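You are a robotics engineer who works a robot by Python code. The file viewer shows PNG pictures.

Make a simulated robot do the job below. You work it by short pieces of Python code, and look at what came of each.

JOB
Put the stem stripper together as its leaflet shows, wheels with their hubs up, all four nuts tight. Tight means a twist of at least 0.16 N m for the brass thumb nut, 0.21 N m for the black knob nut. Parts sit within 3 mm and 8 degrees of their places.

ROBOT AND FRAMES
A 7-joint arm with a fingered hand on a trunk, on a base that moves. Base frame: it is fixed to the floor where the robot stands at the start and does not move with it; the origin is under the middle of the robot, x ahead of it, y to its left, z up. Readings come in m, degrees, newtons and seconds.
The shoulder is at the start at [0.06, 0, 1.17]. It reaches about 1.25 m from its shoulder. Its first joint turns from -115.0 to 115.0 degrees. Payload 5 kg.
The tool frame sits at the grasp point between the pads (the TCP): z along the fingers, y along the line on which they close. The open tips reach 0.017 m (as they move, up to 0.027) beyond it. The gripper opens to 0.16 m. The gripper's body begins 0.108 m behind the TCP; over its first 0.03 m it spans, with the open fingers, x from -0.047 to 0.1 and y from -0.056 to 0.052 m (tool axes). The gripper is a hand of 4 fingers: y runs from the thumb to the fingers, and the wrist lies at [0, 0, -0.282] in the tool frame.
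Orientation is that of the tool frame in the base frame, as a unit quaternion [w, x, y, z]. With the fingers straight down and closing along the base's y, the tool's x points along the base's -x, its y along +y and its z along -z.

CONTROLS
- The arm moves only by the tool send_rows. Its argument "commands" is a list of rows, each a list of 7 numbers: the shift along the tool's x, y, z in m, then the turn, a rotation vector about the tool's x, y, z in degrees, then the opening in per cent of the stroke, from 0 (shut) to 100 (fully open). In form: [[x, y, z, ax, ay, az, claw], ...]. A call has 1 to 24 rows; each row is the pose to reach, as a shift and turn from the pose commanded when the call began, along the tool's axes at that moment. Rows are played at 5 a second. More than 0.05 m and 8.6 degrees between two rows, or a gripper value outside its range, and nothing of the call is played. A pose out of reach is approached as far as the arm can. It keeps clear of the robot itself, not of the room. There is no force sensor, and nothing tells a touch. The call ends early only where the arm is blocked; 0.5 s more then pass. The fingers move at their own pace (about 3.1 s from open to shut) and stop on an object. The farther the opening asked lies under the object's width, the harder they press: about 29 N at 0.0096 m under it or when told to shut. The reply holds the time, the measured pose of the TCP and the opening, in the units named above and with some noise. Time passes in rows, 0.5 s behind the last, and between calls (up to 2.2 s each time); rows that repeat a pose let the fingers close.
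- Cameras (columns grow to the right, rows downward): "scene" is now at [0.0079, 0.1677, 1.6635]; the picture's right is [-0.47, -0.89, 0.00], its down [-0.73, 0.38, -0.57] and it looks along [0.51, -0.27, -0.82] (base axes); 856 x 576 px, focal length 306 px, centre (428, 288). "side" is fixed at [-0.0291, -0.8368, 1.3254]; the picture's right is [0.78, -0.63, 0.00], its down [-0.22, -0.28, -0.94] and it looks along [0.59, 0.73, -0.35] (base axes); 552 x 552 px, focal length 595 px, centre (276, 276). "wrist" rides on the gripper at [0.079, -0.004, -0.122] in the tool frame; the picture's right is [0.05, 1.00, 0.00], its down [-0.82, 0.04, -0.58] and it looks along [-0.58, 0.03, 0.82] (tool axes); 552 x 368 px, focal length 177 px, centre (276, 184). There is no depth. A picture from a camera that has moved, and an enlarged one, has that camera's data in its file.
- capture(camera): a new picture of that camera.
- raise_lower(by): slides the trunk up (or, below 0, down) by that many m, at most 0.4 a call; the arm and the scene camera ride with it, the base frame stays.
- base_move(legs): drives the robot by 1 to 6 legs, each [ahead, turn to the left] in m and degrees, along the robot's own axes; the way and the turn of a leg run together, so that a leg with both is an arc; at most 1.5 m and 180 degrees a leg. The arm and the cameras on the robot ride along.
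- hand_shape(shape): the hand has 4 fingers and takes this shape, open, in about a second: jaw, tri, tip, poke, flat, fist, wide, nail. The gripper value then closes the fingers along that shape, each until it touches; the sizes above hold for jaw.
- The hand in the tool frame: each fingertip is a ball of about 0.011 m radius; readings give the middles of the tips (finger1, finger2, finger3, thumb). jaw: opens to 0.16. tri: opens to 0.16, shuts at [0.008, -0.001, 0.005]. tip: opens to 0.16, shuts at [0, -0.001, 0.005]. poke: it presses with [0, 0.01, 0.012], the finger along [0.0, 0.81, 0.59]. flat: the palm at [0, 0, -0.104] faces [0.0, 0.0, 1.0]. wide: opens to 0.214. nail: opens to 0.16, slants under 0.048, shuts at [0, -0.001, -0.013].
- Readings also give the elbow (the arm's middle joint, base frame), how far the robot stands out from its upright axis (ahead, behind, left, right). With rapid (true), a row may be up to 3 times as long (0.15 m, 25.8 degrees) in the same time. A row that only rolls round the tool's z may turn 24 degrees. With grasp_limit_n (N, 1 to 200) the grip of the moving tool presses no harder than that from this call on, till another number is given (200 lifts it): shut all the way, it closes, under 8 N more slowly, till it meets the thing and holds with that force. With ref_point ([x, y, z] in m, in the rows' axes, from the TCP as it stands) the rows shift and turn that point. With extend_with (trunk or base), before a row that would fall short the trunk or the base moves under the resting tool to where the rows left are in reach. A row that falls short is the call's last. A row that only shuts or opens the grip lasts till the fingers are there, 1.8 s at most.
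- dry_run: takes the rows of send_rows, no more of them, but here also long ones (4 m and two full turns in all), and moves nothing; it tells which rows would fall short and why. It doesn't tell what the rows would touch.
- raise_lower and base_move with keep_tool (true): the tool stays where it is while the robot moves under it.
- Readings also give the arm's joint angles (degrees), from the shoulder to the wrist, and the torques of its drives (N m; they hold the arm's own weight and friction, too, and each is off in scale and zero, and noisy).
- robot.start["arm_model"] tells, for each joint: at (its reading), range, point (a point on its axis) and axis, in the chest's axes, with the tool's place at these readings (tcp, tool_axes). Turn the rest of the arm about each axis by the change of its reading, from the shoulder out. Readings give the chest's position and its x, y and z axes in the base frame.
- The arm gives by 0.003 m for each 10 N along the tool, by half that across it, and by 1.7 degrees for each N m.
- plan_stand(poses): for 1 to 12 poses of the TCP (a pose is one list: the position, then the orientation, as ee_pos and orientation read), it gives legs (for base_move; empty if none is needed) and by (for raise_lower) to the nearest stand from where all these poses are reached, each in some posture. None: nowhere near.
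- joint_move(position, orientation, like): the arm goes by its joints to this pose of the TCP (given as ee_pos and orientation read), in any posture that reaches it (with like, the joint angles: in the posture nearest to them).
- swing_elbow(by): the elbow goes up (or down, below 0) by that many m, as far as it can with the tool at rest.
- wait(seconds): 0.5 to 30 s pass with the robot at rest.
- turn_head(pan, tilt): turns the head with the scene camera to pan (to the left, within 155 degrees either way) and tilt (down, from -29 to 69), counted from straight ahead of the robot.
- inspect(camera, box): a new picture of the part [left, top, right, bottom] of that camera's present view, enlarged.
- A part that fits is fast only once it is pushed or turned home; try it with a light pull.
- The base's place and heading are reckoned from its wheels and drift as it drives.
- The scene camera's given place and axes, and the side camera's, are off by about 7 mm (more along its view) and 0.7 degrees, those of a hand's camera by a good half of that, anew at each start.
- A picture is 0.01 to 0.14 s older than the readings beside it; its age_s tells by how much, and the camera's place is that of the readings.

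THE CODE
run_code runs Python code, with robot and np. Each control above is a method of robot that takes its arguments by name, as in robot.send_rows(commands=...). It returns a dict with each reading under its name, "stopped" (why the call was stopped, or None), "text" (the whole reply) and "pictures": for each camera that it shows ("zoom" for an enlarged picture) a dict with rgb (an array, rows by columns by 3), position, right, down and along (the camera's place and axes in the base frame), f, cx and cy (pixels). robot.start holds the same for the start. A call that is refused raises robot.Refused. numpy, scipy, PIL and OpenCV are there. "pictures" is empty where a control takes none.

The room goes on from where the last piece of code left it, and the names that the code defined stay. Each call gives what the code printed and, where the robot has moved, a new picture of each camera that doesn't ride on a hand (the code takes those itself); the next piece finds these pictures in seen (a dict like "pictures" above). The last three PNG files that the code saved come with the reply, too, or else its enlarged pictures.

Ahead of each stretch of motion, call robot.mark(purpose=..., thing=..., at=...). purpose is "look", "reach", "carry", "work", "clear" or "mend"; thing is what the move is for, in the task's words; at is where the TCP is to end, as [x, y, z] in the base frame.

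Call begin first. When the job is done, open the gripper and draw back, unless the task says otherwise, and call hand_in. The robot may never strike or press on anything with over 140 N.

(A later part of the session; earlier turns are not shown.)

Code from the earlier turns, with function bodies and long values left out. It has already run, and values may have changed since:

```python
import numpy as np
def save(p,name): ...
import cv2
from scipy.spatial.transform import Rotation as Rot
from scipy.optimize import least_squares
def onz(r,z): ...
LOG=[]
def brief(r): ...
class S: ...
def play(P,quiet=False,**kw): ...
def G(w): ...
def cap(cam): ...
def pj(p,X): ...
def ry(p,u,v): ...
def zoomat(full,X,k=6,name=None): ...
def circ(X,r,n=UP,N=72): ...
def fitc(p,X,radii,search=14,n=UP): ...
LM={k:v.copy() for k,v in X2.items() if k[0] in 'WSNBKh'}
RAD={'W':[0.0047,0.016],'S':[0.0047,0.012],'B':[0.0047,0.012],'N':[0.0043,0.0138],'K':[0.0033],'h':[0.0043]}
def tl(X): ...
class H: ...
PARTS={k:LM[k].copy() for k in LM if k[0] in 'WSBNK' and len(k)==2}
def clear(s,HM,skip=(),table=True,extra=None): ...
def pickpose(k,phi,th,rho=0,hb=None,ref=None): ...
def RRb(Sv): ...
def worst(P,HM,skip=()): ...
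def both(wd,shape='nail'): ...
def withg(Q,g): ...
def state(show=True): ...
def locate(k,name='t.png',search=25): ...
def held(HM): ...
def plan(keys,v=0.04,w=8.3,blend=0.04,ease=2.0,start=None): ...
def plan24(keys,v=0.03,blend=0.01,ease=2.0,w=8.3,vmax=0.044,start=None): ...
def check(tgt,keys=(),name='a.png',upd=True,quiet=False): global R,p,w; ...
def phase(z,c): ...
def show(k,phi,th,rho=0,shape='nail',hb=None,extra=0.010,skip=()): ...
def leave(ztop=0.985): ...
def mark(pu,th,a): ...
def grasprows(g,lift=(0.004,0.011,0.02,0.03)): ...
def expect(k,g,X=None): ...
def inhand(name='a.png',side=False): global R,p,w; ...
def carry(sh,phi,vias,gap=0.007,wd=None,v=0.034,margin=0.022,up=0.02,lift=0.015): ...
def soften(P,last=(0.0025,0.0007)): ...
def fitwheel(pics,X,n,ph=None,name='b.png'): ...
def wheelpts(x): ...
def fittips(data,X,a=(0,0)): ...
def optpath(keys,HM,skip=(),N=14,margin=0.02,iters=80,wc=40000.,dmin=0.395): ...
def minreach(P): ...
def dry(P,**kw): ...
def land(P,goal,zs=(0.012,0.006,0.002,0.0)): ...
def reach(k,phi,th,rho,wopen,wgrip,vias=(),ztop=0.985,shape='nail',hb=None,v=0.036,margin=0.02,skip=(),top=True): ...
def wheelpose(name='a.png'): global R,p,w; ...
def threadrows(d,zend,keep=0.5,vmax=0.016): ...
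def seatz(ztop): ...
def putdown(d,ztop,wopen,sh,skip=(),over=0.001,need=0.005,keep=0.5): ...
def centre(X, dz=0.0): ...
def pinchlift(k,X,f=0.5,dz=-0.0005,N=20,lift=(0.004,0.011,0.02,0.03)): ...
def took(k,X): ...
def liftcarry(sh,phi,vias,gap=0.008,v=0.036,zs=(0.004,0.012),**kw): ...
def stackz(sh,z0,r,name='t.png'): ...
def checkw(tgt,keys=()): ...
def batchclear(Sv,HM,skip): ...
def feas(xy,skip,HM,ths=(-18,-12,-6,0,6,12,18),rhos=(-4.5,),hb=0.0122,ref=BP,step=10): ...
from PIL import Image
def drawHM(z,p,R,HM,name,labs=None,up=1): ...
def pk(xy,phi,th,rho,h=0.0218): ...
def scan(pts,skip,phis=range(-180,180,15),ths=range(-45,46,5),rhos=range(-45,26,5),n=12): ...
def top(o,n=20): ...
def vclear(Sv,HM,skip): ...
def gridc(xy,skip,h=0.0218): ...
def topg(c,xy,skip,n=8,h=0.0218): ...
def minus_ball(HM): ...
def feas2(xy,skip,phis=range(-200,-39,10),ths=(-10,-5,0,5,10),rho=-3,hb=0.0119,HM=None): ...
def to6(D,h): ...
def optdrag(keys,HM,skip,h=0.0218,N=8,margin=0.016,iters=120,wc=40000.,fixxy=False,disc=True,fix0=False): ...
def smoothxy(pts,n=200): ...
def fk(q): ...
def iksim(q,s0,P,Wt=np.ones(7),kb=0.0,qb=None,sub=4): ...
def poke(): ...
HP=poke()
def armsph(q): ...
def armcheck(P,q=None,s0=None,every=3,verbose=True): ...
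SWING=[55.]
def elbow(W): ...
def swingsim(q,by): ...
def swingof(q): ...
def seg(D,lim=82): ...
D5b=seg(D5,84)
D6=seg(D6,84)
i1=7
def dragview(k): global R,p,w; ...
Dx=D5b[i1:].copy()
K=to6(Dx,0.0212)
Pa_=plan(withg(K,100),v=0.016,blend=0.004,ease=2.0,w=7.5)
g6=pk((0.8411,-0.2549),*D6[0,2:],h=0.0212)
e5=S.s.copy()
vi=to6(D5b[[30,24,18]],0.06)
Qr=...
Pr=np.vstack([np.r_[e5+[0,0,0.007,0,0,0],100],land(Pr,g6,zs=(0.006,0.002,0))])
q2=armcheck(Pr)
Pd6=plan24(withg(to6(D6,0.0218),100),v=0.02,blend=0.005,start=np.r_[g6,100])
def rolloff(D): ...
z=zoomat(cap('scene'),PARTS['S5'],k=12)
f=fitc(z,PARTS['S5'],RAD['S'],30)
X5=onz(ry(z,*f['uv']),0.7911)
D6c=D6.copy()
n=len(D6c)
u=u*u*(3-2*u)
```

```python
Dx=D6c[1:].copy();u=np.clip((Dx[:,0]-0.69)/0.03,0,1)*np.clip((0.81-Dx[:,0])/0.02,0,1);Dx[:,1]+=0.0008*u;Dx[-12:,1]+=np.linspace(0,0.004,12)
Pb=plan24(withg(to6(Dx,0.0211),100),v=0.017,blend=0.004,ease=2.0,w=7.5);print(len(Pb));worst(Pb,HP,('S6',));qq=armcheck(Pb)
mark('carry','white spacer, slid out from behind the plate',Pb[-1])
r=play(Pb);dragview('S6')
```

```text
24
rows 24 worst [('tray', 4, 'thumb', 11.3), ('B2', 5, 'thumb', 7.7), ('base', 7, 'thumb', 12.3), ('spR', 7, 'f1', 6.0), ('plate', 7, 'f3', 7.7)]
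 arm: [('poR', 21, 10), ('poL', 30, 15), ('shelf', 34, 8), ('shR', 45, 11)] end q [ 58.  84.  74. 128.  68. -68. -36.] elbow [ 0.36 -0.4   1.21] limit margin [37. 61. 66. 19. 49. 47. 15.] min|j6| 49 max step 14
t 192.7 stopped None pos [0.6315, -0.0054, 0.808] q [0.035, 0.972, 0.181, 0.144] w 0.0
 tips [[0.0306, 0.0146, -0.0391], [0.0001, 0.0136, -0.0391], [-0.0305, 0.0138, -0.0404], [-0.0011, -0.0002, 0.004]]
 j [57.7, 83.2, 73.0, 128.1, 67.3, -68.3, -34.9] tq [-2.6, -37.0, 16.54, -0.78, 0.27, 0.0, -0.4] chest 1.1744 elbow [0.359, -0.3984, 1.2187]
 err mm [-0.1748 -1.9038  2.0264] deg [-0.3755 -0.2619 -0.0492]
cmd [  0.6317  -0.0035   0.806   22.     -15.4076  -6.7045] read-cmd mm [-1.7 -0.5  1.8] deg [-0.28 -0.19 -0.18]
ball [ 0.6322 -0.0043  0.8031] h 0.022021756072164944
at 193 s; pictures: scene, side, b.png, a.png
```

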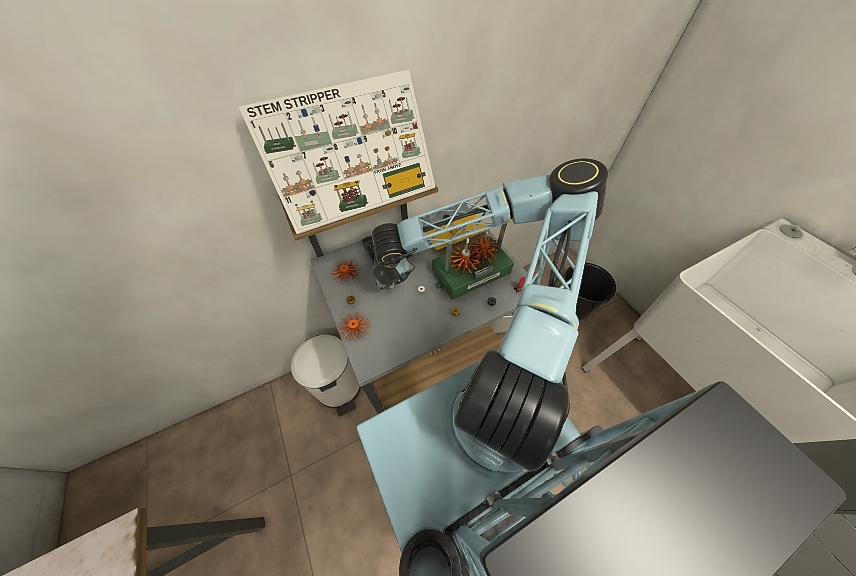

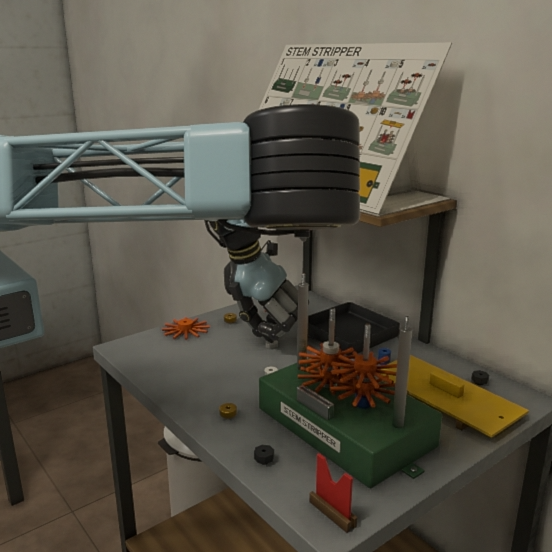

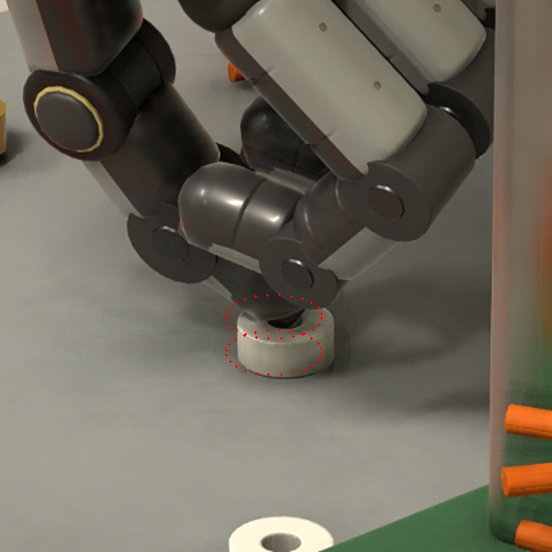

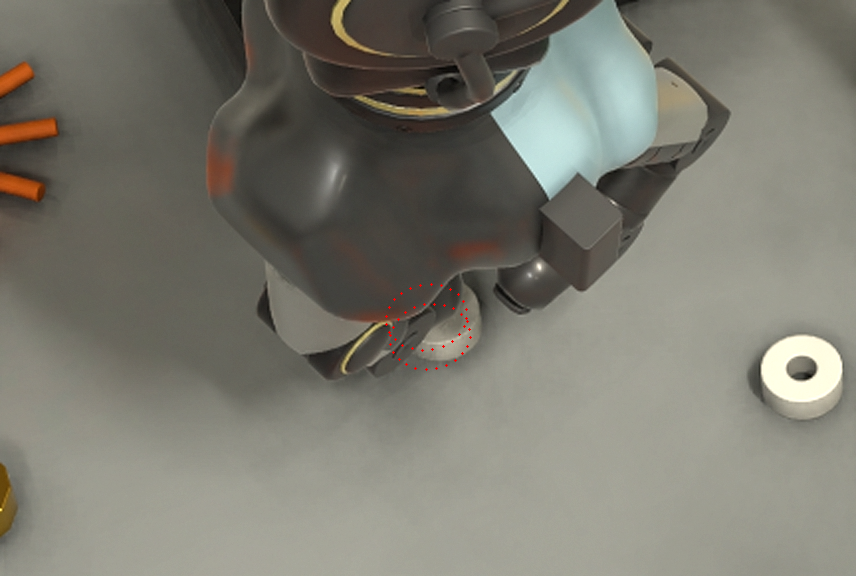

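```python
CH=np.array(S.r['chest position']);SH=CH+[0.06,0,0]
PARTS['S6']=np.array([0.634,-0.0075,0.7911]);SWING[0]=75.
for a in[(8,-8,-3),(15,-7,-3),(0,-9,-3)]: show('S6',*a)
goal=pickpose('S6',10,-8,-3)
up=goal+[0,0,0.062,0,0,0]
P=plan(withg(np.array([S.s+[0,0,0.012,0,0,0],up]),100),v=0.02,blend=0.01,ease=1.5);worst(P,HP,('S6',));armcheck(P)
print([(round(float(o[0])*1000,1),o[1],str(o[2])) for o in clear(up,both(0.16,'tip'))[:4]])
mark('reach','white spacer',goal);S.ep=np.zeros(3);S.eR=np.eye(3)
r=play(P)
r=robot.hand_shape(shape='nail');LOG.append(r);S.r=r;S.g=100;brief(r)
w,p,R=state();X=locate('S6');PARTS['S6']=X
```

```text
S6 8 -8 -3 spread [(7.1, 'table', 'f3'), (22.5, 'base', 'f3'), (31.1, 'tray', 'f1'), (34.0, 'S5', 'f3')]
S6 8 -8 -3 relaxed [(-9.1, 'table', 'f3'), (26.8, 'S5', 'f3'), (32.2, 'tray', 'f1'), (37.3, 'shelf', 'wrist')]
S6 15 -7 -3 spread [(7.6, 'table', 'f3'), (16.5, 'tray', 'f1'), (24.0, 'base', 'f3'), (33.4, 'shelf', 'wrist')]
S6 15 -7 -3 relaxed [(-8.6, 'table', 'f3'), (20.8, 'tray', 'f1'), (33.4, 'shelf', 'wrist'), (37.8, 'S5', 'f3')]
S6 0 -9 -3 spread [(6.5, 'table', 'f3'), (21.8, 'S5', 'f3'), (25.5, 'base', 'f3'), (29.8, 'tabL', 'f3')]
S6 0 -9 -3 relaxed [(-9.6, 'table', 'f3'), (14.8, 'S5', 'f3'), (40.5, 'shelf', 'wrist'), (43.2, 'tabL', 'f3')]
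rows 4 worst [('shelf', 40, 'wrist', 3.0), ('leaf', 47, 'wrist', 3.0), ('table', 48, 'f3', 0.0), ('S5', 53, 'f3', 0.0), ('tray', 58, 'f1', 0.0)]
 arm: [('shelf', 67, 3), ('leaf', 72, 3), ('poL', 88, 0), ('shL', 143, 0)] end q [ 56.  81.  78. 123.  82. -73. -32.] elbow [ 0.37 -0.39  1.24] limit margin [ 54.  72.  69.  19.  82.  42. 137.] min|j6| 68 max step 6
[(26.1, 'base', 'f3'), (40.2, 'shelf', 'wrist'), (45.7, 'tray', 'f1'), (45.9, 'N1', 'thumb')]
t 194.1 stopped None pos [0.6359, -0.0102, 0.8421] q [0.018, 0.993, 0.086, 0.074] w 0.0
 tips [[0.0306, 0.0146, -0.0391], [0.0001, 0.0136, -0.0391], [-0.0305, 0.0138, -0.0404], [-0.0011, -0.0002, 0.004]]
 j [56.5, 81.3, 78.0, 122.9, 82.2, -73.1, -32.1] tq [-2.22, -39.89, 20.4, -3.01, -0.19, -0.26, -0.49] chest 1.1703 elbow [0.3676, -0.3894, 1.2371]
 err mm [-0.2261 -1.1566  0.0914] deg [ 0.2338 -0.2409  0.1299]
t 195.0 stopped None pos [0.6359, -0.0102, 0.8421] q [0.018, 0.993, 0.086, 0.074] w 0.1575
 tips [[0.0305, 0.1175, -0.0096], [0.0, 0.0873, 0.0073], [-0.0305, 0.1196, -0.0121], [-0.0003, -0.0889, 0.0067]]
 j [56.5, 81.3, 78.0, 122.9, 82.1, -73.1, -32.1] tq [-2.34, -40.55, 20.43, -2.62, -0.35, -0.15, -0.37] chest 1.1703 elbow [0.3676, -0.3894, 1.2371]
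cmd [ 0.6361 -0.009   0.842  10.     -8.     -3.    ] read-cmd mm [-1.4 -0.2  0.2] deg [ 0.12 -0.21 -0.02]
S6 [ 0.6325 -0.0057  0.7911] moved mm [-1.5  1.8  0. ] q 0.99 scale [0.9672 0.9899]
at 195 s; pictures: scene, side, t.png
```

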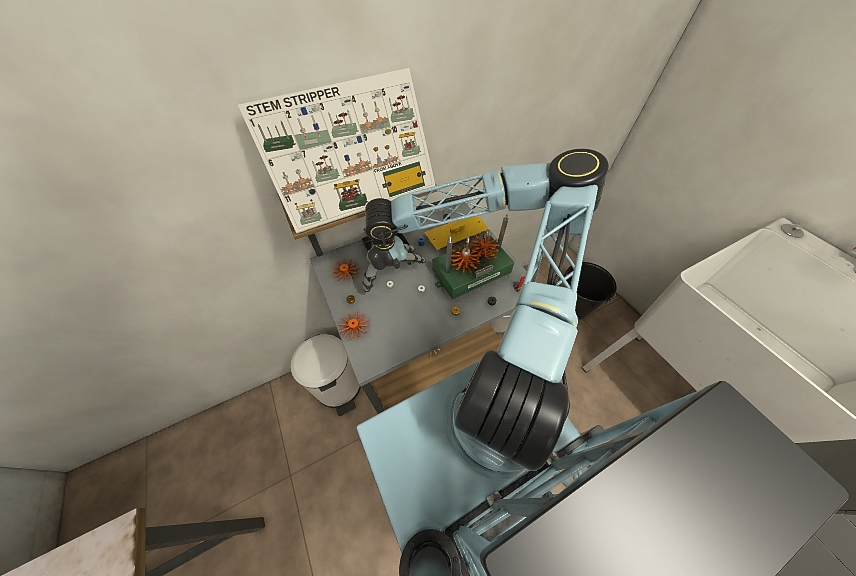

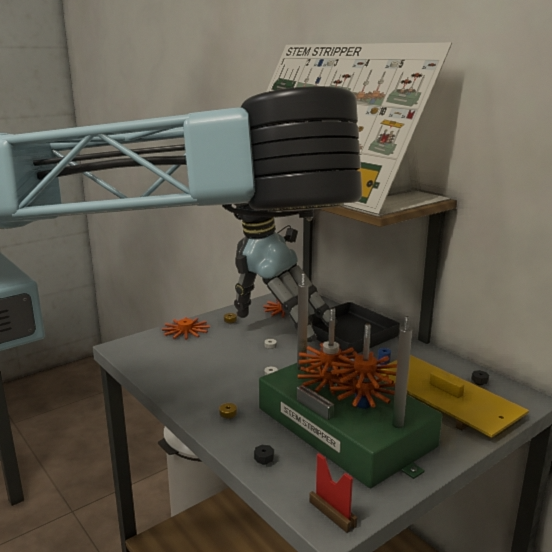

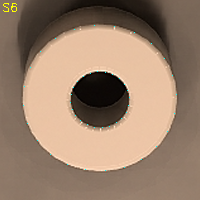

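```python
goal=pickpose('S6',10,-8,-3);mark('reach','white spacer',goal)
n=13;P=np.array([np.r_[S.s+(goal+[0,0,0.030,0,0,0]-S.s)*(u*u*(3-2*u)*0.5+0.5*u),G(0.034)] for u in np.linspace(0,1,n+1)[1:]])
r=play(P,grasp_limit_n=20)
if abs(r['grip_width']-0.034)<0.004 and r['fingertips'][1][2]<-0.009:
    P=land(P[-1:],goal,zs=(0.021,0.012,0.006,0.002,0))[1:];armcheck(P);r=play(P)
w,p,R=state();X=locate('S6');c=centre(X)
```

```text
t 198.1 stopped None pos [0.6349, -0.0061, 0.8093] q [0.018, 0.993, 0.086, 0.074] w 0.0355
 tips [[0.0296, 0.1237, -0.0143], [-0.0006, 0.0274, -0.0121], [-0.0292, 0.1245, -0.0154], [0.0005, -0.0335, -0.0145]]
 j [55.8, 82.8, 75.4, 122.6, 79.3, -71.8, -31.1] tq [-2.07, -40.18, 20.24, -2.39, -0.25, -0.17, -0.41] chest 1.1657 elbow [0.3752, -0.3853, 1.2204]
 err mm [ 0.3184  1.0993 -0.7086] deg [ 0.2338 -0.2409  0.1299]
 arm: [('shelf', 58, 4), ('leaf', 64, 2), ('poL', 65, 4), ('shL', 121, 4)] end q [ 55.  85.  73. 122.  76. -71. -30.] elbow [ 0.38 -0.39  1.21] limit margin [ 56.  70.  72.  25.  86.  44. 141.] min|j6| 71 max step 1
t 199.6 stopped None pos [0.6351, -0.0067, 0.7805] q [0.018, 0.993, 0.085, 0.074] w 0.0351
 tips [[0.0296, 0.1237, -0.0143], [-0.0007, 0.0282, -0.0111], [-0.0292, 0.1245, -0.0154], [-0.0002, -0.0296, -0.0146]]
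 j [55.2, 85.9, 72.4, 121.5, 75.3, -70.9, -30.6] tq [-1.27, -40.56, 19.29, -0.86, -0.06, -0.37, -0.41] chest 1.1771 elbow [0.3784, -0.3853, 1.2005]
 err mm [0.5184 0.4993 0.4914] deg [ 0.242  -0.2432  0.016 ]
cmd [ 0.6346 -0.0072  0.78   10.     -8.     -3.    ] read-cmd mm [-1.4  0.8  1.7] deg [ 0.21 -0.11 -0.  ]
S6 [ 0.6317 -0.0054  0.7911] moved mm [-0.7  0.2  0. ] q 0.99 scale [0.968  0.9913]
shift mm [ 0.01 -0.09  0.  ]
at 200 s; pictures: scene, side, t.png
```

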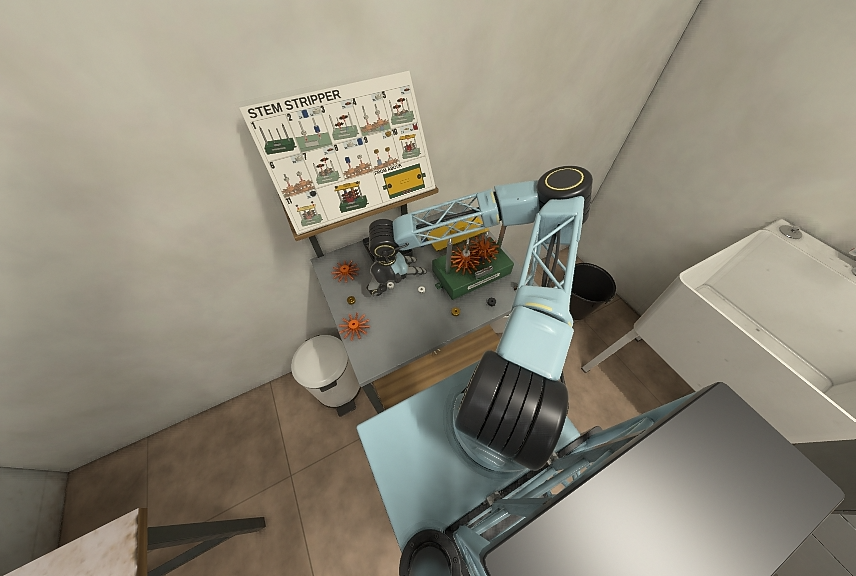

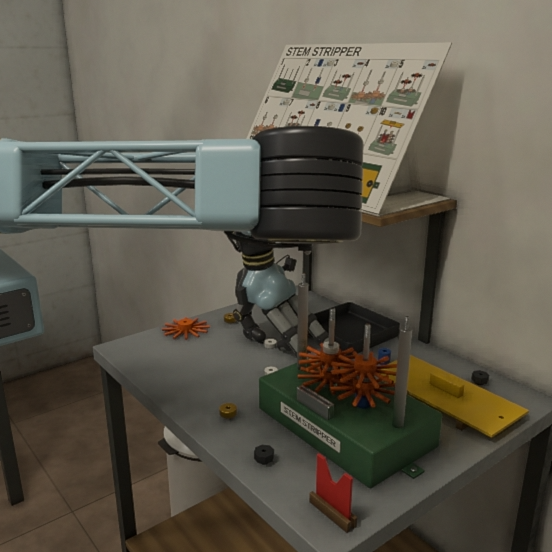

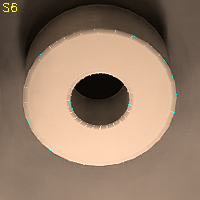

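```python
c[:6]=S.s;c[6]=0
r=play(np.array([c,c,c]),grasp_limit_n=5)
w,p,R=state();X=locate('S6');print('in tool',tl(X))
```

```text
t 201.5 stopped None pos [0.6337, -0.0087, 0.78] q [0.023, 0.993, 0.087, 0.073] w 0.0191
 tips [[0.0305, 0.1057, -0.0006], [0.0004, 0.0181, -0.0126], [-0.0292, 0.113, -0.0061], [0.0001, -0.0236, -0.014]]
 j [54.9, 85.7, 72.2, 121.5, 75.2, -71.3, -30.3] tq [-3.04, -39.2, 18.95, -0.95, 0.05, 0.39, -0.27] chest 1.177 elbow [0.3776, -0.3861, 1.1982]
 err mm [-0.8816 -1.5007 -0.0086] deg [-0.3537 -0.1735  0.2004]
cmd [ 0.6346 -0.0072  0.78   10.     -8.     -3.    ] read-cmd mm [-0.2 -0.6  2.2] deg [-0.43 -0.19  0.1 ]
S6 [ 0.6322 -0.0053  0.7911] moved mm [-0.3  0.3  0. ] q 0.74 scale [0.9778 0.9954]
in tool [-0.0005 -0.0019 -0.0103]
at 202 s; pictures: scene, side, t.png
```

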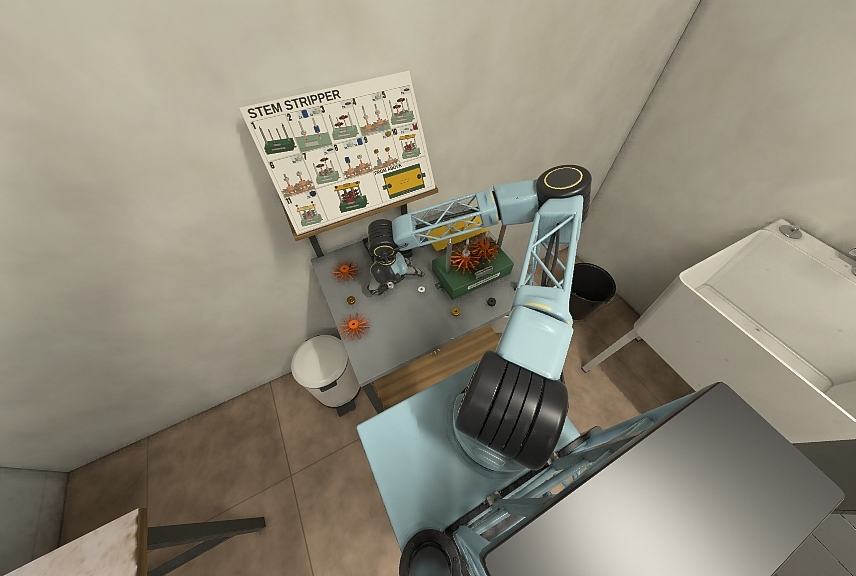

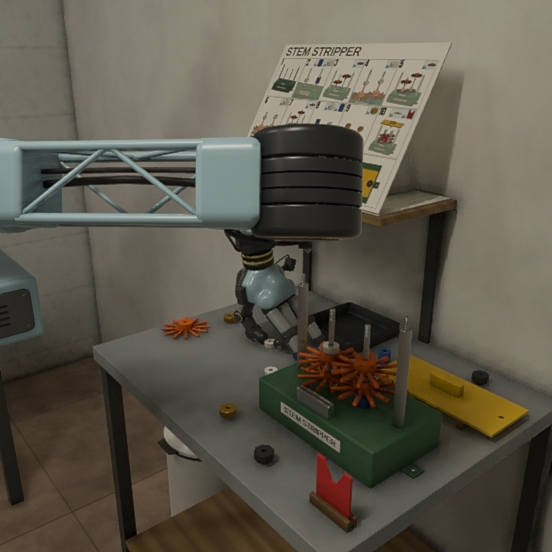

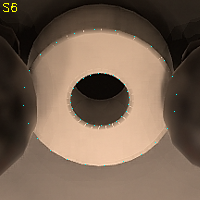

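```python
for l in LOG:
    if 'fingertips' in l and l['ee_pos'][2]<0.83 and l['grip_width']<0.03 and l['shape']=='nail': print(round(l['time'],1),np.round(l['ee_pos'],4).tolist(),l['grip_width'],l['fingertips'][1],l['fingertips'][3],l['fingertips'][0][1:],l['fingertips'][2][1:])
z=zoomat(cap('side'),X,k=14);Image.fromarray((255*(z['rgb']/255.)**0.6).astype('uint8')).save('a.png')
z=zoomat(cap('wrist'),X,k=6);Image.fromarray((255*(z['rgb']/255.)**0.6).astype('uint8')).save('b.png')
```

```text
18.5 [0.4287, 0.1628, 0.7805] 0.0195 [-0.0005, 0.0187, -0.0121] [-0.0005, -0.0232, -0.0138] [0.1251, -0.0153] [0.1246, -0.0138]
19.9 [0.4293, 0.1631, 0.8098] 0.0167 [0.0001, 0.0182, -0.0123] [-0.0005, -0.0232, -0.0138] [0.1011, 0.0008] [0.1054, -0.0003]
37.1 [0.6963, -0.1908, 0.7897] 0.0182 [0.0001, 0.0185, -0.0117] [0.0, -0.0229, -0.0136] [0.109, -0.002] [0.1133, -0.005]
56.0 [0.4018, -0.046, 0.8185] 0.0267 [0.0, 0.0226, -0.0121] [-0.0005, -0.028, -0.0135] [0.1116, -0.0036] [0.1049, -0.0014]
71.2 [0.4066, 0.0754, 0.8146] 0.025 [-0.0008, 0.0223, -0.0119] [-0.0004, -0.0281, -0.0139] [0.1083, -0.0044] [0.1085, -0.0031]
86.8 [0.6593, -0.114, 0.8086] 0.0038 [-0.0001, 0.0082, -0.0113] [0.0002, -0.0173, -0.0141] [0.1212, -0.0108] [0.1203, -0.0109]
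90.7 [0.6521, -0.1054, 0.7799] 0.0176 [0.0002, 0.0177, -0.0121] [0.0001, -0.0225, -0.0137] [0.116, -0.0077] [0.1048, -0.0015]
92.1 [0.6509, -0.1062, 0.8076] 0.0176 [0.0002, 0.0177, -0.0121] [0.0001, -0.0225, -0.0137] [0.1007, 0.0009] [0.0997, 0.0017]
106.1 [0.6493, -0.039, 0.78] 0.0189 [0.0002, 0.0184, -0.0124] [-0.0002, -0.0232, -0.0147] [0.1138, -0.0064] [0.1102, -0.0045]
108.1 [0.6481, -0.0399, 0.8083] 0.0179 [0.0002, 0.0184, -0.0124] [0.0003, -0.0237, -0.0144] [0.0997, 0.0015] [0.0999, 0.002]
122.1 [0.5194, -0.0665, 0.8157] 0.0184 [-0.0002, 0.0135, -0.012] [-0.0004, -0.0324, -0.0138] [0.1249, -0.0152] [0.1236, -0.0145]
127.5 [0.5197, -0.0647, 0.7861] 0.0252 [-0.0002, 0.0204, -0.0122] [0.0, -0.0266, -0.0146] [0.1082, -0.0027] [0.1019, 0.0021]
142.2 [0.5195, 0.0482, 0.7861] 0.0266 [0.0004, 0.0205, -0.0132] [-0.0005, -0.0279, -0.0158] [0.1216, -0.0133] [0.1219, -0.013]
157.5 [0.6397, 0.0583, 0.7798] 0.0177 [-0.0002, 0.0167, -0.012] [-0.0001, -0.0241, -0.0151] [0.1117, -0.0052] [0.1063, -0.0015]
159.2 [0.6386, 0.0586, 0.8092] 0.017 [-0.0002, 0.0167, -0.012] [-0.0003, -0.0242, -0.0138] [0.1023, 0.0019] [0.0998, 0.0017]
201.5 [0.6337, -0.0087, 0.78] 0.0191 [0.0004, 0.0181, -0.0126] [0.0001, -0.0236, -0.014] [0.1057, -0.0006] [0.113, -0.0061]
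at 202 s; pictures: a.png, b.png
```

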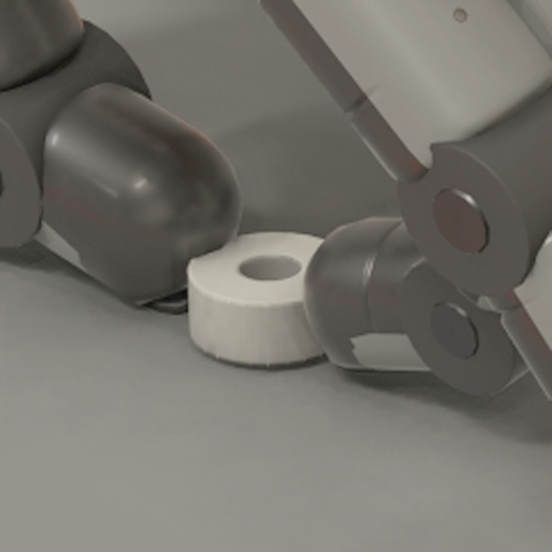

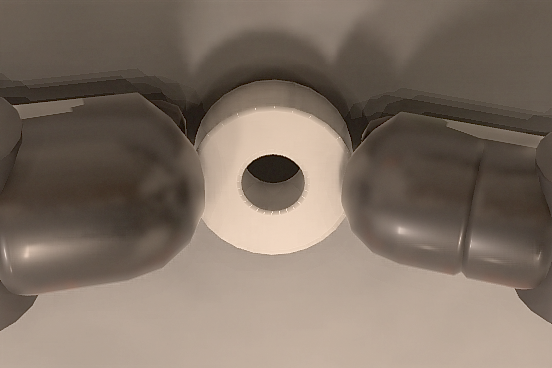

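```python
took('S6',X);mark('carry','white spacer to the right shaft',LM['shR'])
r=play(np.array([np.r_[S.s+[0,0,z,0,0,0],0] for z in(0.001,0.003,0.008,0.015,0.023,0.03)]))
X,F=inhand()
```

```text
t 203.3 stopped None pos [0.6337, -0.0069, 0.8085] q [0.019, 0.993, 0.086, 0.074] w 0.0192
 tips [[0.0305, 0.1001, 0.0016], [0.0004, 0.0181, -0.0126], [-0.0304, 0.0995, 0.0024], [0.0001, -0.0236, -0.014]]
 j [55.7, 84.2, 74.6, 122.2, 77.8, -72.0, -31.0] tq [-2.68, -40.3, 20.41, -1.88, -0.32, -0.08, -0.43] chest 1.1792 elbow [0.3717, -0.3886, 1.2189]
 err mm [-0.8816  0.2993 -1.5086] deg [ 0.1199 -0.2507  0.1217]
cmd [ 0.6346 -0.0072  0.81   10.     -8.     -3.    ] read-cmd mm [-0.5 -0.6 -0.7] deg [ 0.05 -0.1   0.04]
in hand [-0.0004 -0.002  -0.0102] expected [-0.0005 -0.0019 -0.0103] tilt [-2.8  0.6] sc [-0.004  -0.2461] inl 0.93
at 203 s; pictures: scene, side, a.png
```

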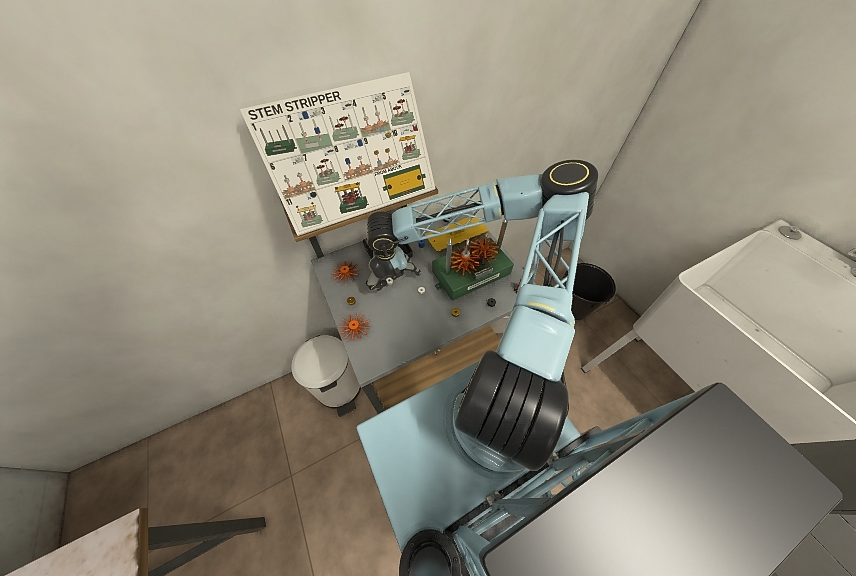

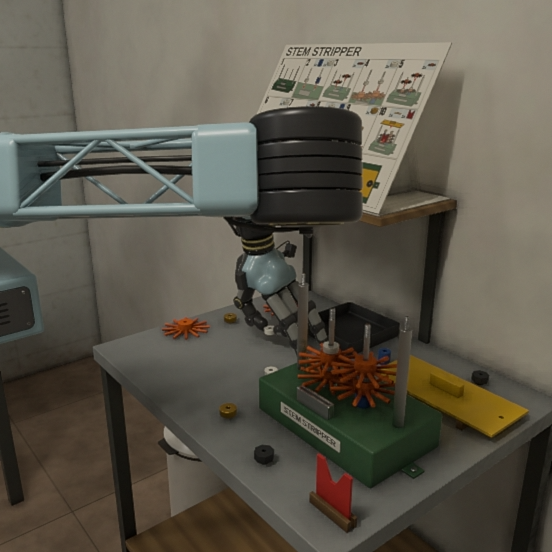

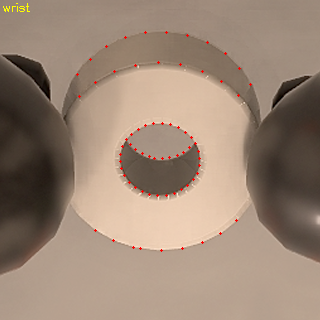

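```python
H.n=R.T@F['n'];S.ep=np.zeros(3);S.eR=np.eye(3);CH=np.array(S.r['chest position'])
opts={}
for phi,vias in((-105,[[0.59,-0.04,0.97,-25,-6,-3],[0.53,-0.17,1.06,-70,-6,-3]]),(75,[[0.59,-0.04,0.97,35,-6,-3],[0.56,-0.19,1.06,60,-6,-3]])):
    goal,P=carry('shR',phi,vias,gap=0.006);P=soften(P);print(phi,goal,len(P));qq=armcheck(P);print('swing',swingof(qq[-1]));opts[phi]=(goal,P)
```

```text
rows 16 worst [('poL', 20, 'f2', 11.3), ('shelf', 22, 'cam', 5.3), ('base', 24, 'f3', 0.7), ('table', 28, 'f3', 0.0), ('leaf', 32, 'thumb', 11.7)]
min reach 0.489 19
every row is in reach
-105 [   0.548    -0.3307    0.9782 -105.       -9.1923   -0.2949] 21
 arm: [('shelf', 59, 0), ('leaf', 65, 0), ('poL', 87, 0), ('shL', 141, 0)] end q [ 85.  73.  88. 116.  98. -87.  45.] elbow [ 0.14 -0.47  1.32] limit margin [ 26.  71.  54.  17.  62.  24. 127.] min|j6| 72 max step 9
swing 74.59091837471622
rows 14 worst [('poL', 20, 'part', 9.3), ('shelf', 21, 'cam', 3.7), ('base', 21, 'f3', 1.0), ('table', 28, 'f3', 0.0), ('tray', 33, 'f1', 0.0)]
min reach 0.481 17
every row is in reach
75 [ 0.553  -0.3277  0.9782 75.     -9.1923 -0.2949] 19
 arm: [('shelf', 59, 0), ('leaf', 64, 0), ('poL', 87, 0), ('shL', 141, 0)] end q [  91.   84.   95.  112.  104.  -86. -144.] elbow [ 0.09 -0.5   1.23] limit margin [21. 71. 48. 16. 57. 28. 28.] min|j6| 72 max step 10
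swing 87.72021765588605
at 203 s; pictures: scene, side
```

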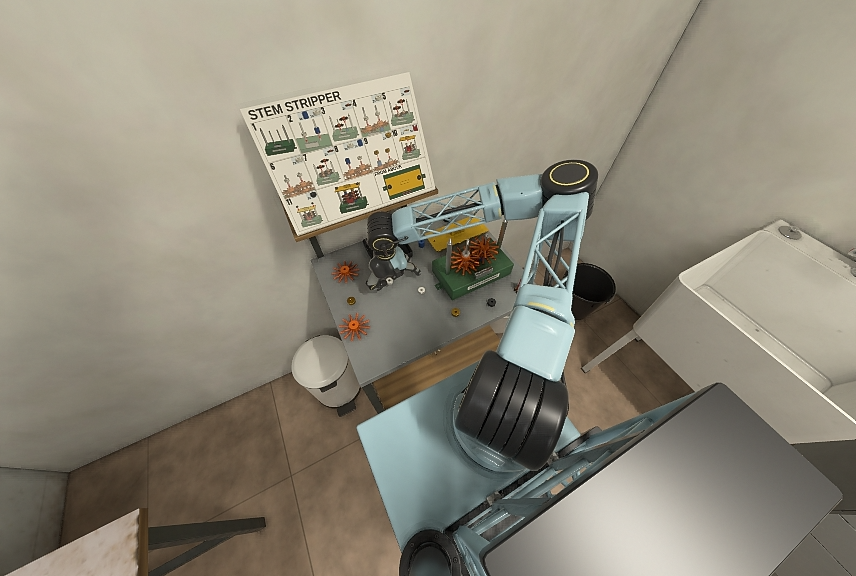

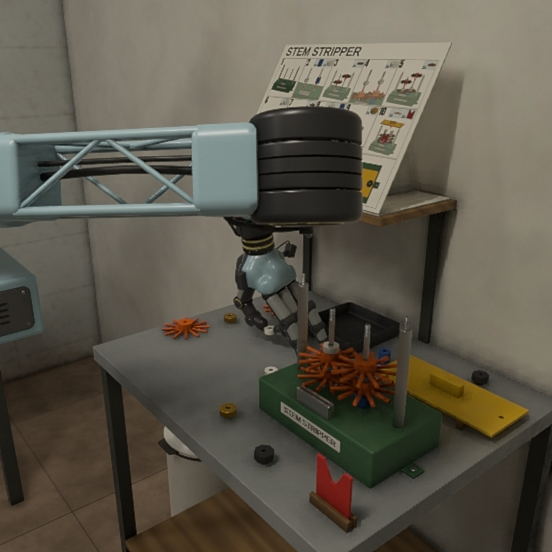

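```python
goal,P=opts[-105];mark('carry','white spacer onto the right shaft',goal)
r=play(P)
d,n=check(LM['shR'],['poR','shL','poL','K1','K2','hR','N2'])
```

```text
t 207.9 stopped None pos [0.5482, -0.3318, 0.9781] q [-0.066, -0.609, 0.789, -0.046] w 0.0
 tips [[0.0308, 0.1247, -0.0149], [-0.0001, 0.007, -0.0111], [-0.03, 0.1245, -0.0155], [-0.0003, -0.013, -0.013]]
 j [85.4, 72.6, 87.4, 115.9, 98.3, -87.0, 44.4] tq [-1.9, -40.5, 20.67, -6.19, -0.08, -0.46, -0.4] chest 1.1751 elbow [0.1407, -0.4744, 1.3238]
 err mm [ 0.1576 -1.0526 -0.14  ] deg [0.0148 0.1574 0.3377]
cmd [   0.548    -0.3307    0.9782 -105.       -9.1923   -0.2949] read-cmd mm [ 0.5  0.8 -0.1] deg [0.11 0.14 0.2 ]
pose fix mm [-0.35 -0.34  0.46] deg [-0.   -0.07 -0.02] res [ 0.4 -0.4  0.3  0.1 -0.9  0.8  0.8  1.3 -0.9 -2.3] ['poR', 'shL', 'K1', 'K2', 'hR']
top [ 0.5548 -0.328   0.9836] miss [3.56 3.56] in tool [-0.0036 -0.0059 -0.0056] tilt [ -2.3 -14. ] sc [ 0.0041 -0.0011] inl 0.88
bottom - target mm [6.74 0.89 1.57]
at 208 s; pictures: scene, side, a.png
```

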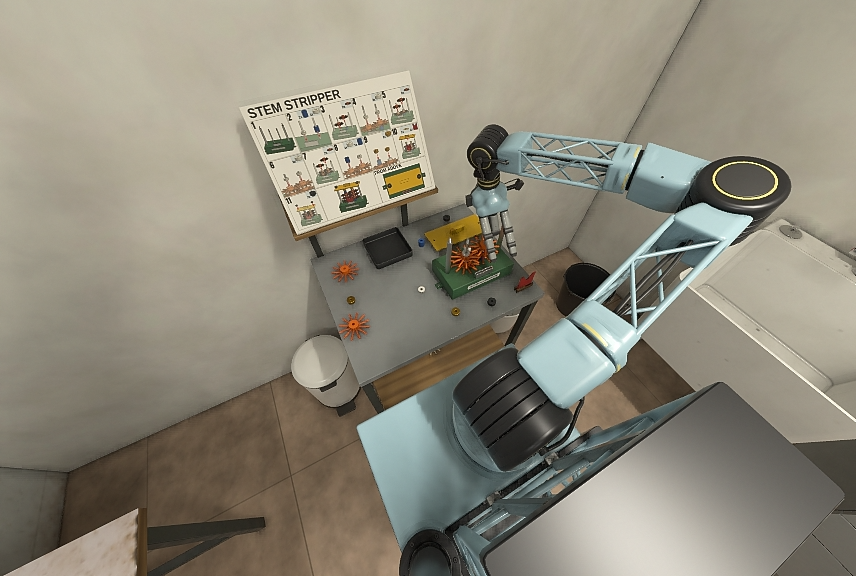

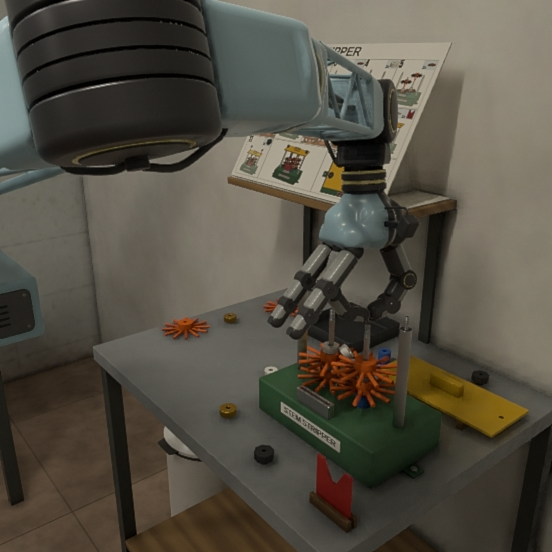

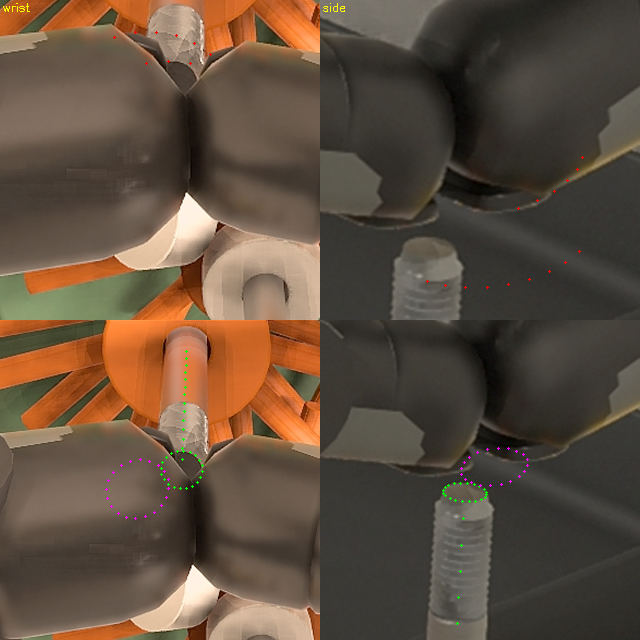

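```python
Xs=np.array([0.565,-0.277,0.912])
z1=zoomat(cap('side'),Xs,k=10);Image.fromarray((255*(z1['rgb']/255.)**0.7).astype('uint8')).save('a.png')
z2=zoomat(cap('scene'),Xs,k=12);save(z2,'b.png')
z3=zoomat(cap('wrist'),Xs,k=3);save(z3,'t.png')
```

```text
at 208 s; pictures: a.png, b.png, t.png
```

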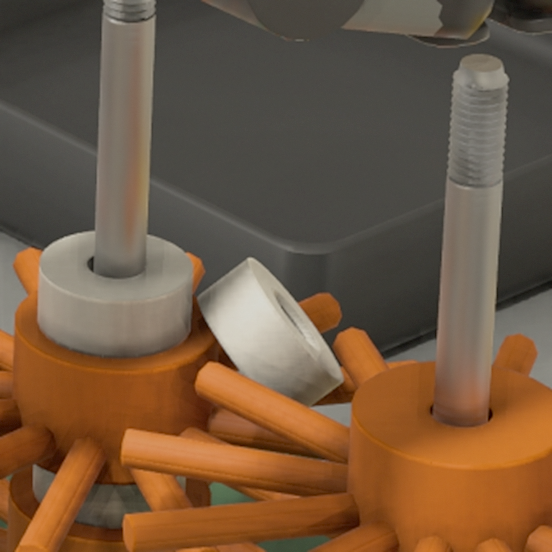

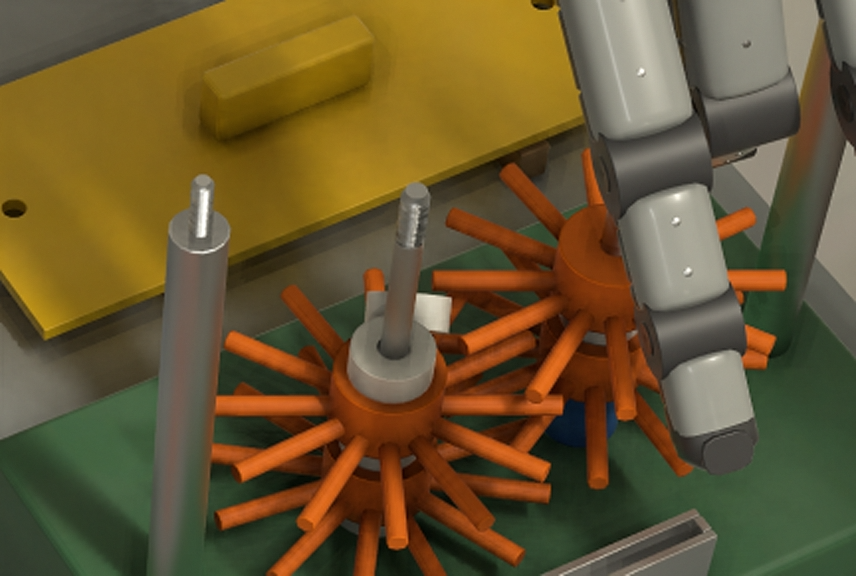

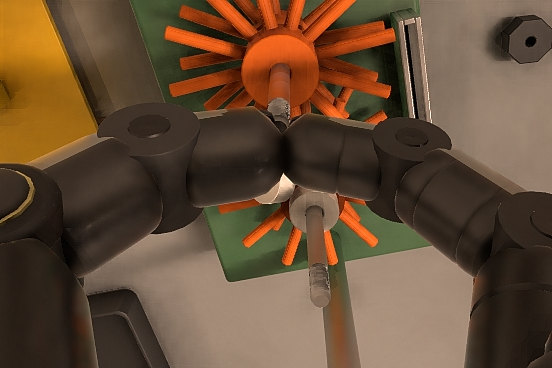

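```python
def cylsil(z,C,n,r=0.012,h=0.010,N=120):
    from scipy.spatial import ConvexHull
    e=pj(z,np.vstack([circ(C+n*h/2,r,n,N),circ(C-n*h/2,r,n,N)]));return e[ConvexHull(e).vertices]
def dist_poly(q,poly):
    a=poly;b=np.roll(poly,-1,0);t=np.clip(((q-a)*(b-a)).sum(1)/((b-a)**2).sum(1),0,1);return np.linalg.norm(a+t[:,None]*(b-a)-q,axis=1).min()
z3=zoomat(cap('wrist'),np.array([0.568,-0.277,0.905]),k=8);save(z3,'t.png')
pts1=[(250,258),(197,297),(223,277),(210,322),(228,352),(343,379),(326,395),(310,406),(270,273),(298,304),(325,343)]
pts2=[(366,293),(400,292),(430,294),(451,296),(450,315),(448,332),(366,310),(435,335)]
def nv(a): return np.array([np.cos(a[0])*np.cos(a[1]),np.sin(a[0])*np.cos(a[1]),np.sin(a[1])])
def f(x):
    n=nv(x[3:]);return [dist_poly(np.array(q,float),cylsil(z1,x[:3],n)) for q in pts1]+[dist_poly(np.array(q,float),cylsil(z2,x[:3],n)) for q in pts2]
s=least_squares(f,[0.568,-0.277,0.905,np.radians(-28),np.radians(38)],x_scale=[.001,.001,.001,.05,.05]);C6=s.x[:3];n6=nv(s.x[3:]);print(C6,np.degrees(s.x[3:]),np.round(s.fun,1))
def drawcyl(z,C,n,name,g=0.7):
    im=(255*(z['rgb']/255.)**g).astype('uint8')
    for c,r_ in((C+n*0.005,0.012),(C-n*0.005,0.012),(C+n*0.005,0.0046)):
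        for q in pj(z,circ(c,r_,n,40)): cv2.circle(im,(int(q[0]),int(q[1])),1,(0,255,255),-1)
    Image.fromarray(im).save(name)
drawcyl(z1,C6,n6,'a.png');drawcyl(z2,C6,n6,'b.png');drawcyl(z3,C6,n6,'t.png')
```

```text
[ 0.5684 -0.2737  0.8993] [-33.5371  38.4067] [0.9 1.2 0.1 0.7 0.4 0.5 0.3 0.4 0.5 0.9 0.3 0.6 0.3 0.  1.5 0.1 0.8 0.8 0.2]
at 208 s; pictures: a.png, b.png, t.png
```

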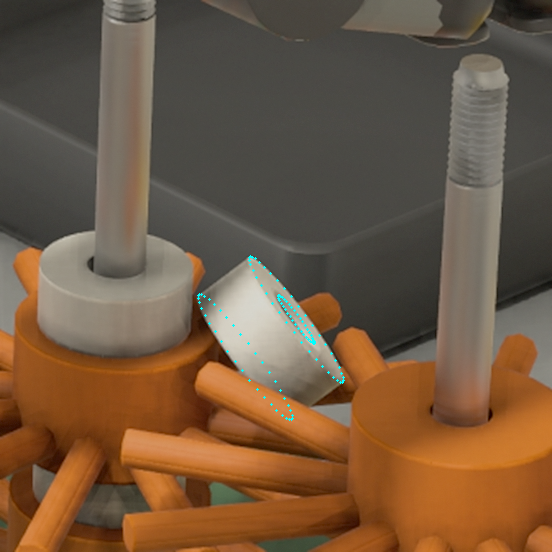

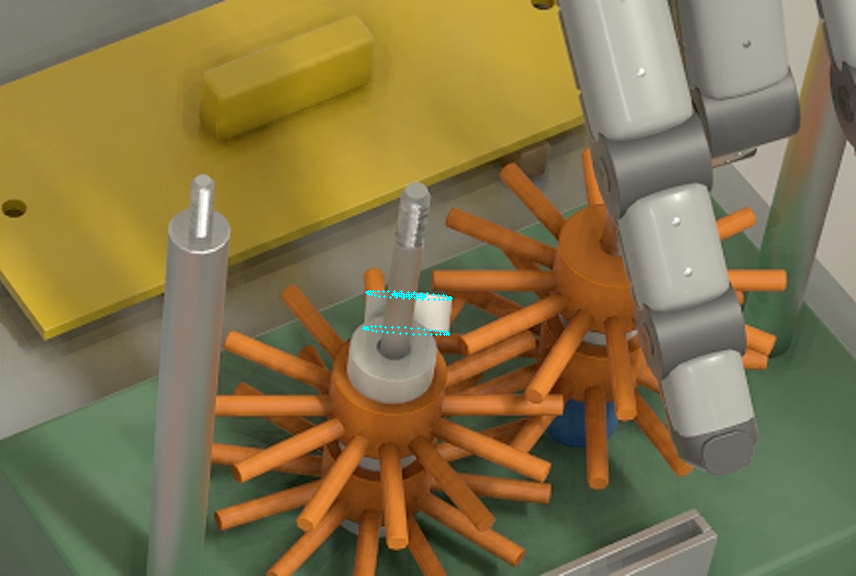

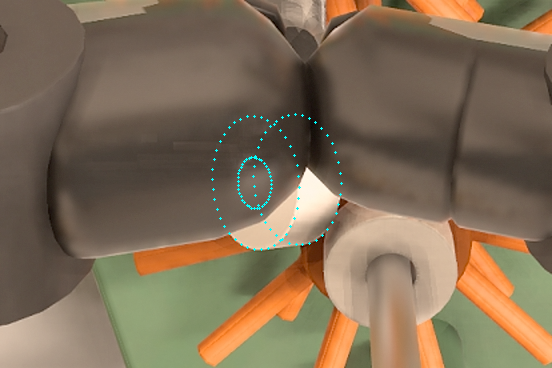

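```python
zs_=zoomat(cap('scene'),np.array([0.55,-0.28,0.89]),k=12)
PHs={}
for k,zz in(('W3',0.8873),('W2',0.9023)):
    c=np.r_[PARTS[k][:2],zz];hsv=zs_['rgb'].astype(float);org=np.clip((hsv[...,0]-hsv[...,1]*1.3)/60,0,1)
    from scipy.ndimage import map_coordinates
    sc=[]
    for ph in np.arange(0,30,0.5):
        Pp=np.array([c+r_*np.array([np.cos(a),np.sin(a),0]) for a in np.radians(ph+30*np.arange(12)) for r_ in np.linspace(0.03,0.049,8)]);e=pj(zs_,Pp);sc.append(map_coordinates(org,[e[:,1],e[:,0]],order=1).mean())
    sc=np.array(sc);PHs[k]=(np.degrees(np.angle((sc*np.exp(1j*np.radians(np.arange(0,30,0.5)*12))).sum()))/12)%30;print(k,PHs[k],sc.max())
im=zs_['rgb'].copy()
for k,zz in(('W3',0.8873),('W2',0.9023)):
    c=np.r_[PARTS[k][:2],zz]
    for a in np.radians(PHs[k]+30*np.arange(12)):
        for q in pj(zs_,np.array([c+r_*np.array([np.cos(a),np.sin(a),0]) for r_ in np.linspace(0.02,0.0505,8)])): cv2.circle(im,(int(q[0]),int(q[1])),1,(0,255,255),-1)
Image.fromarray(im).save('a.png')
```

```text
W3 2.599302936243824 0.8871674255767529
W2 2.7944640205459947 0.7134920950000799
at 208 s; pictures: a.png
```

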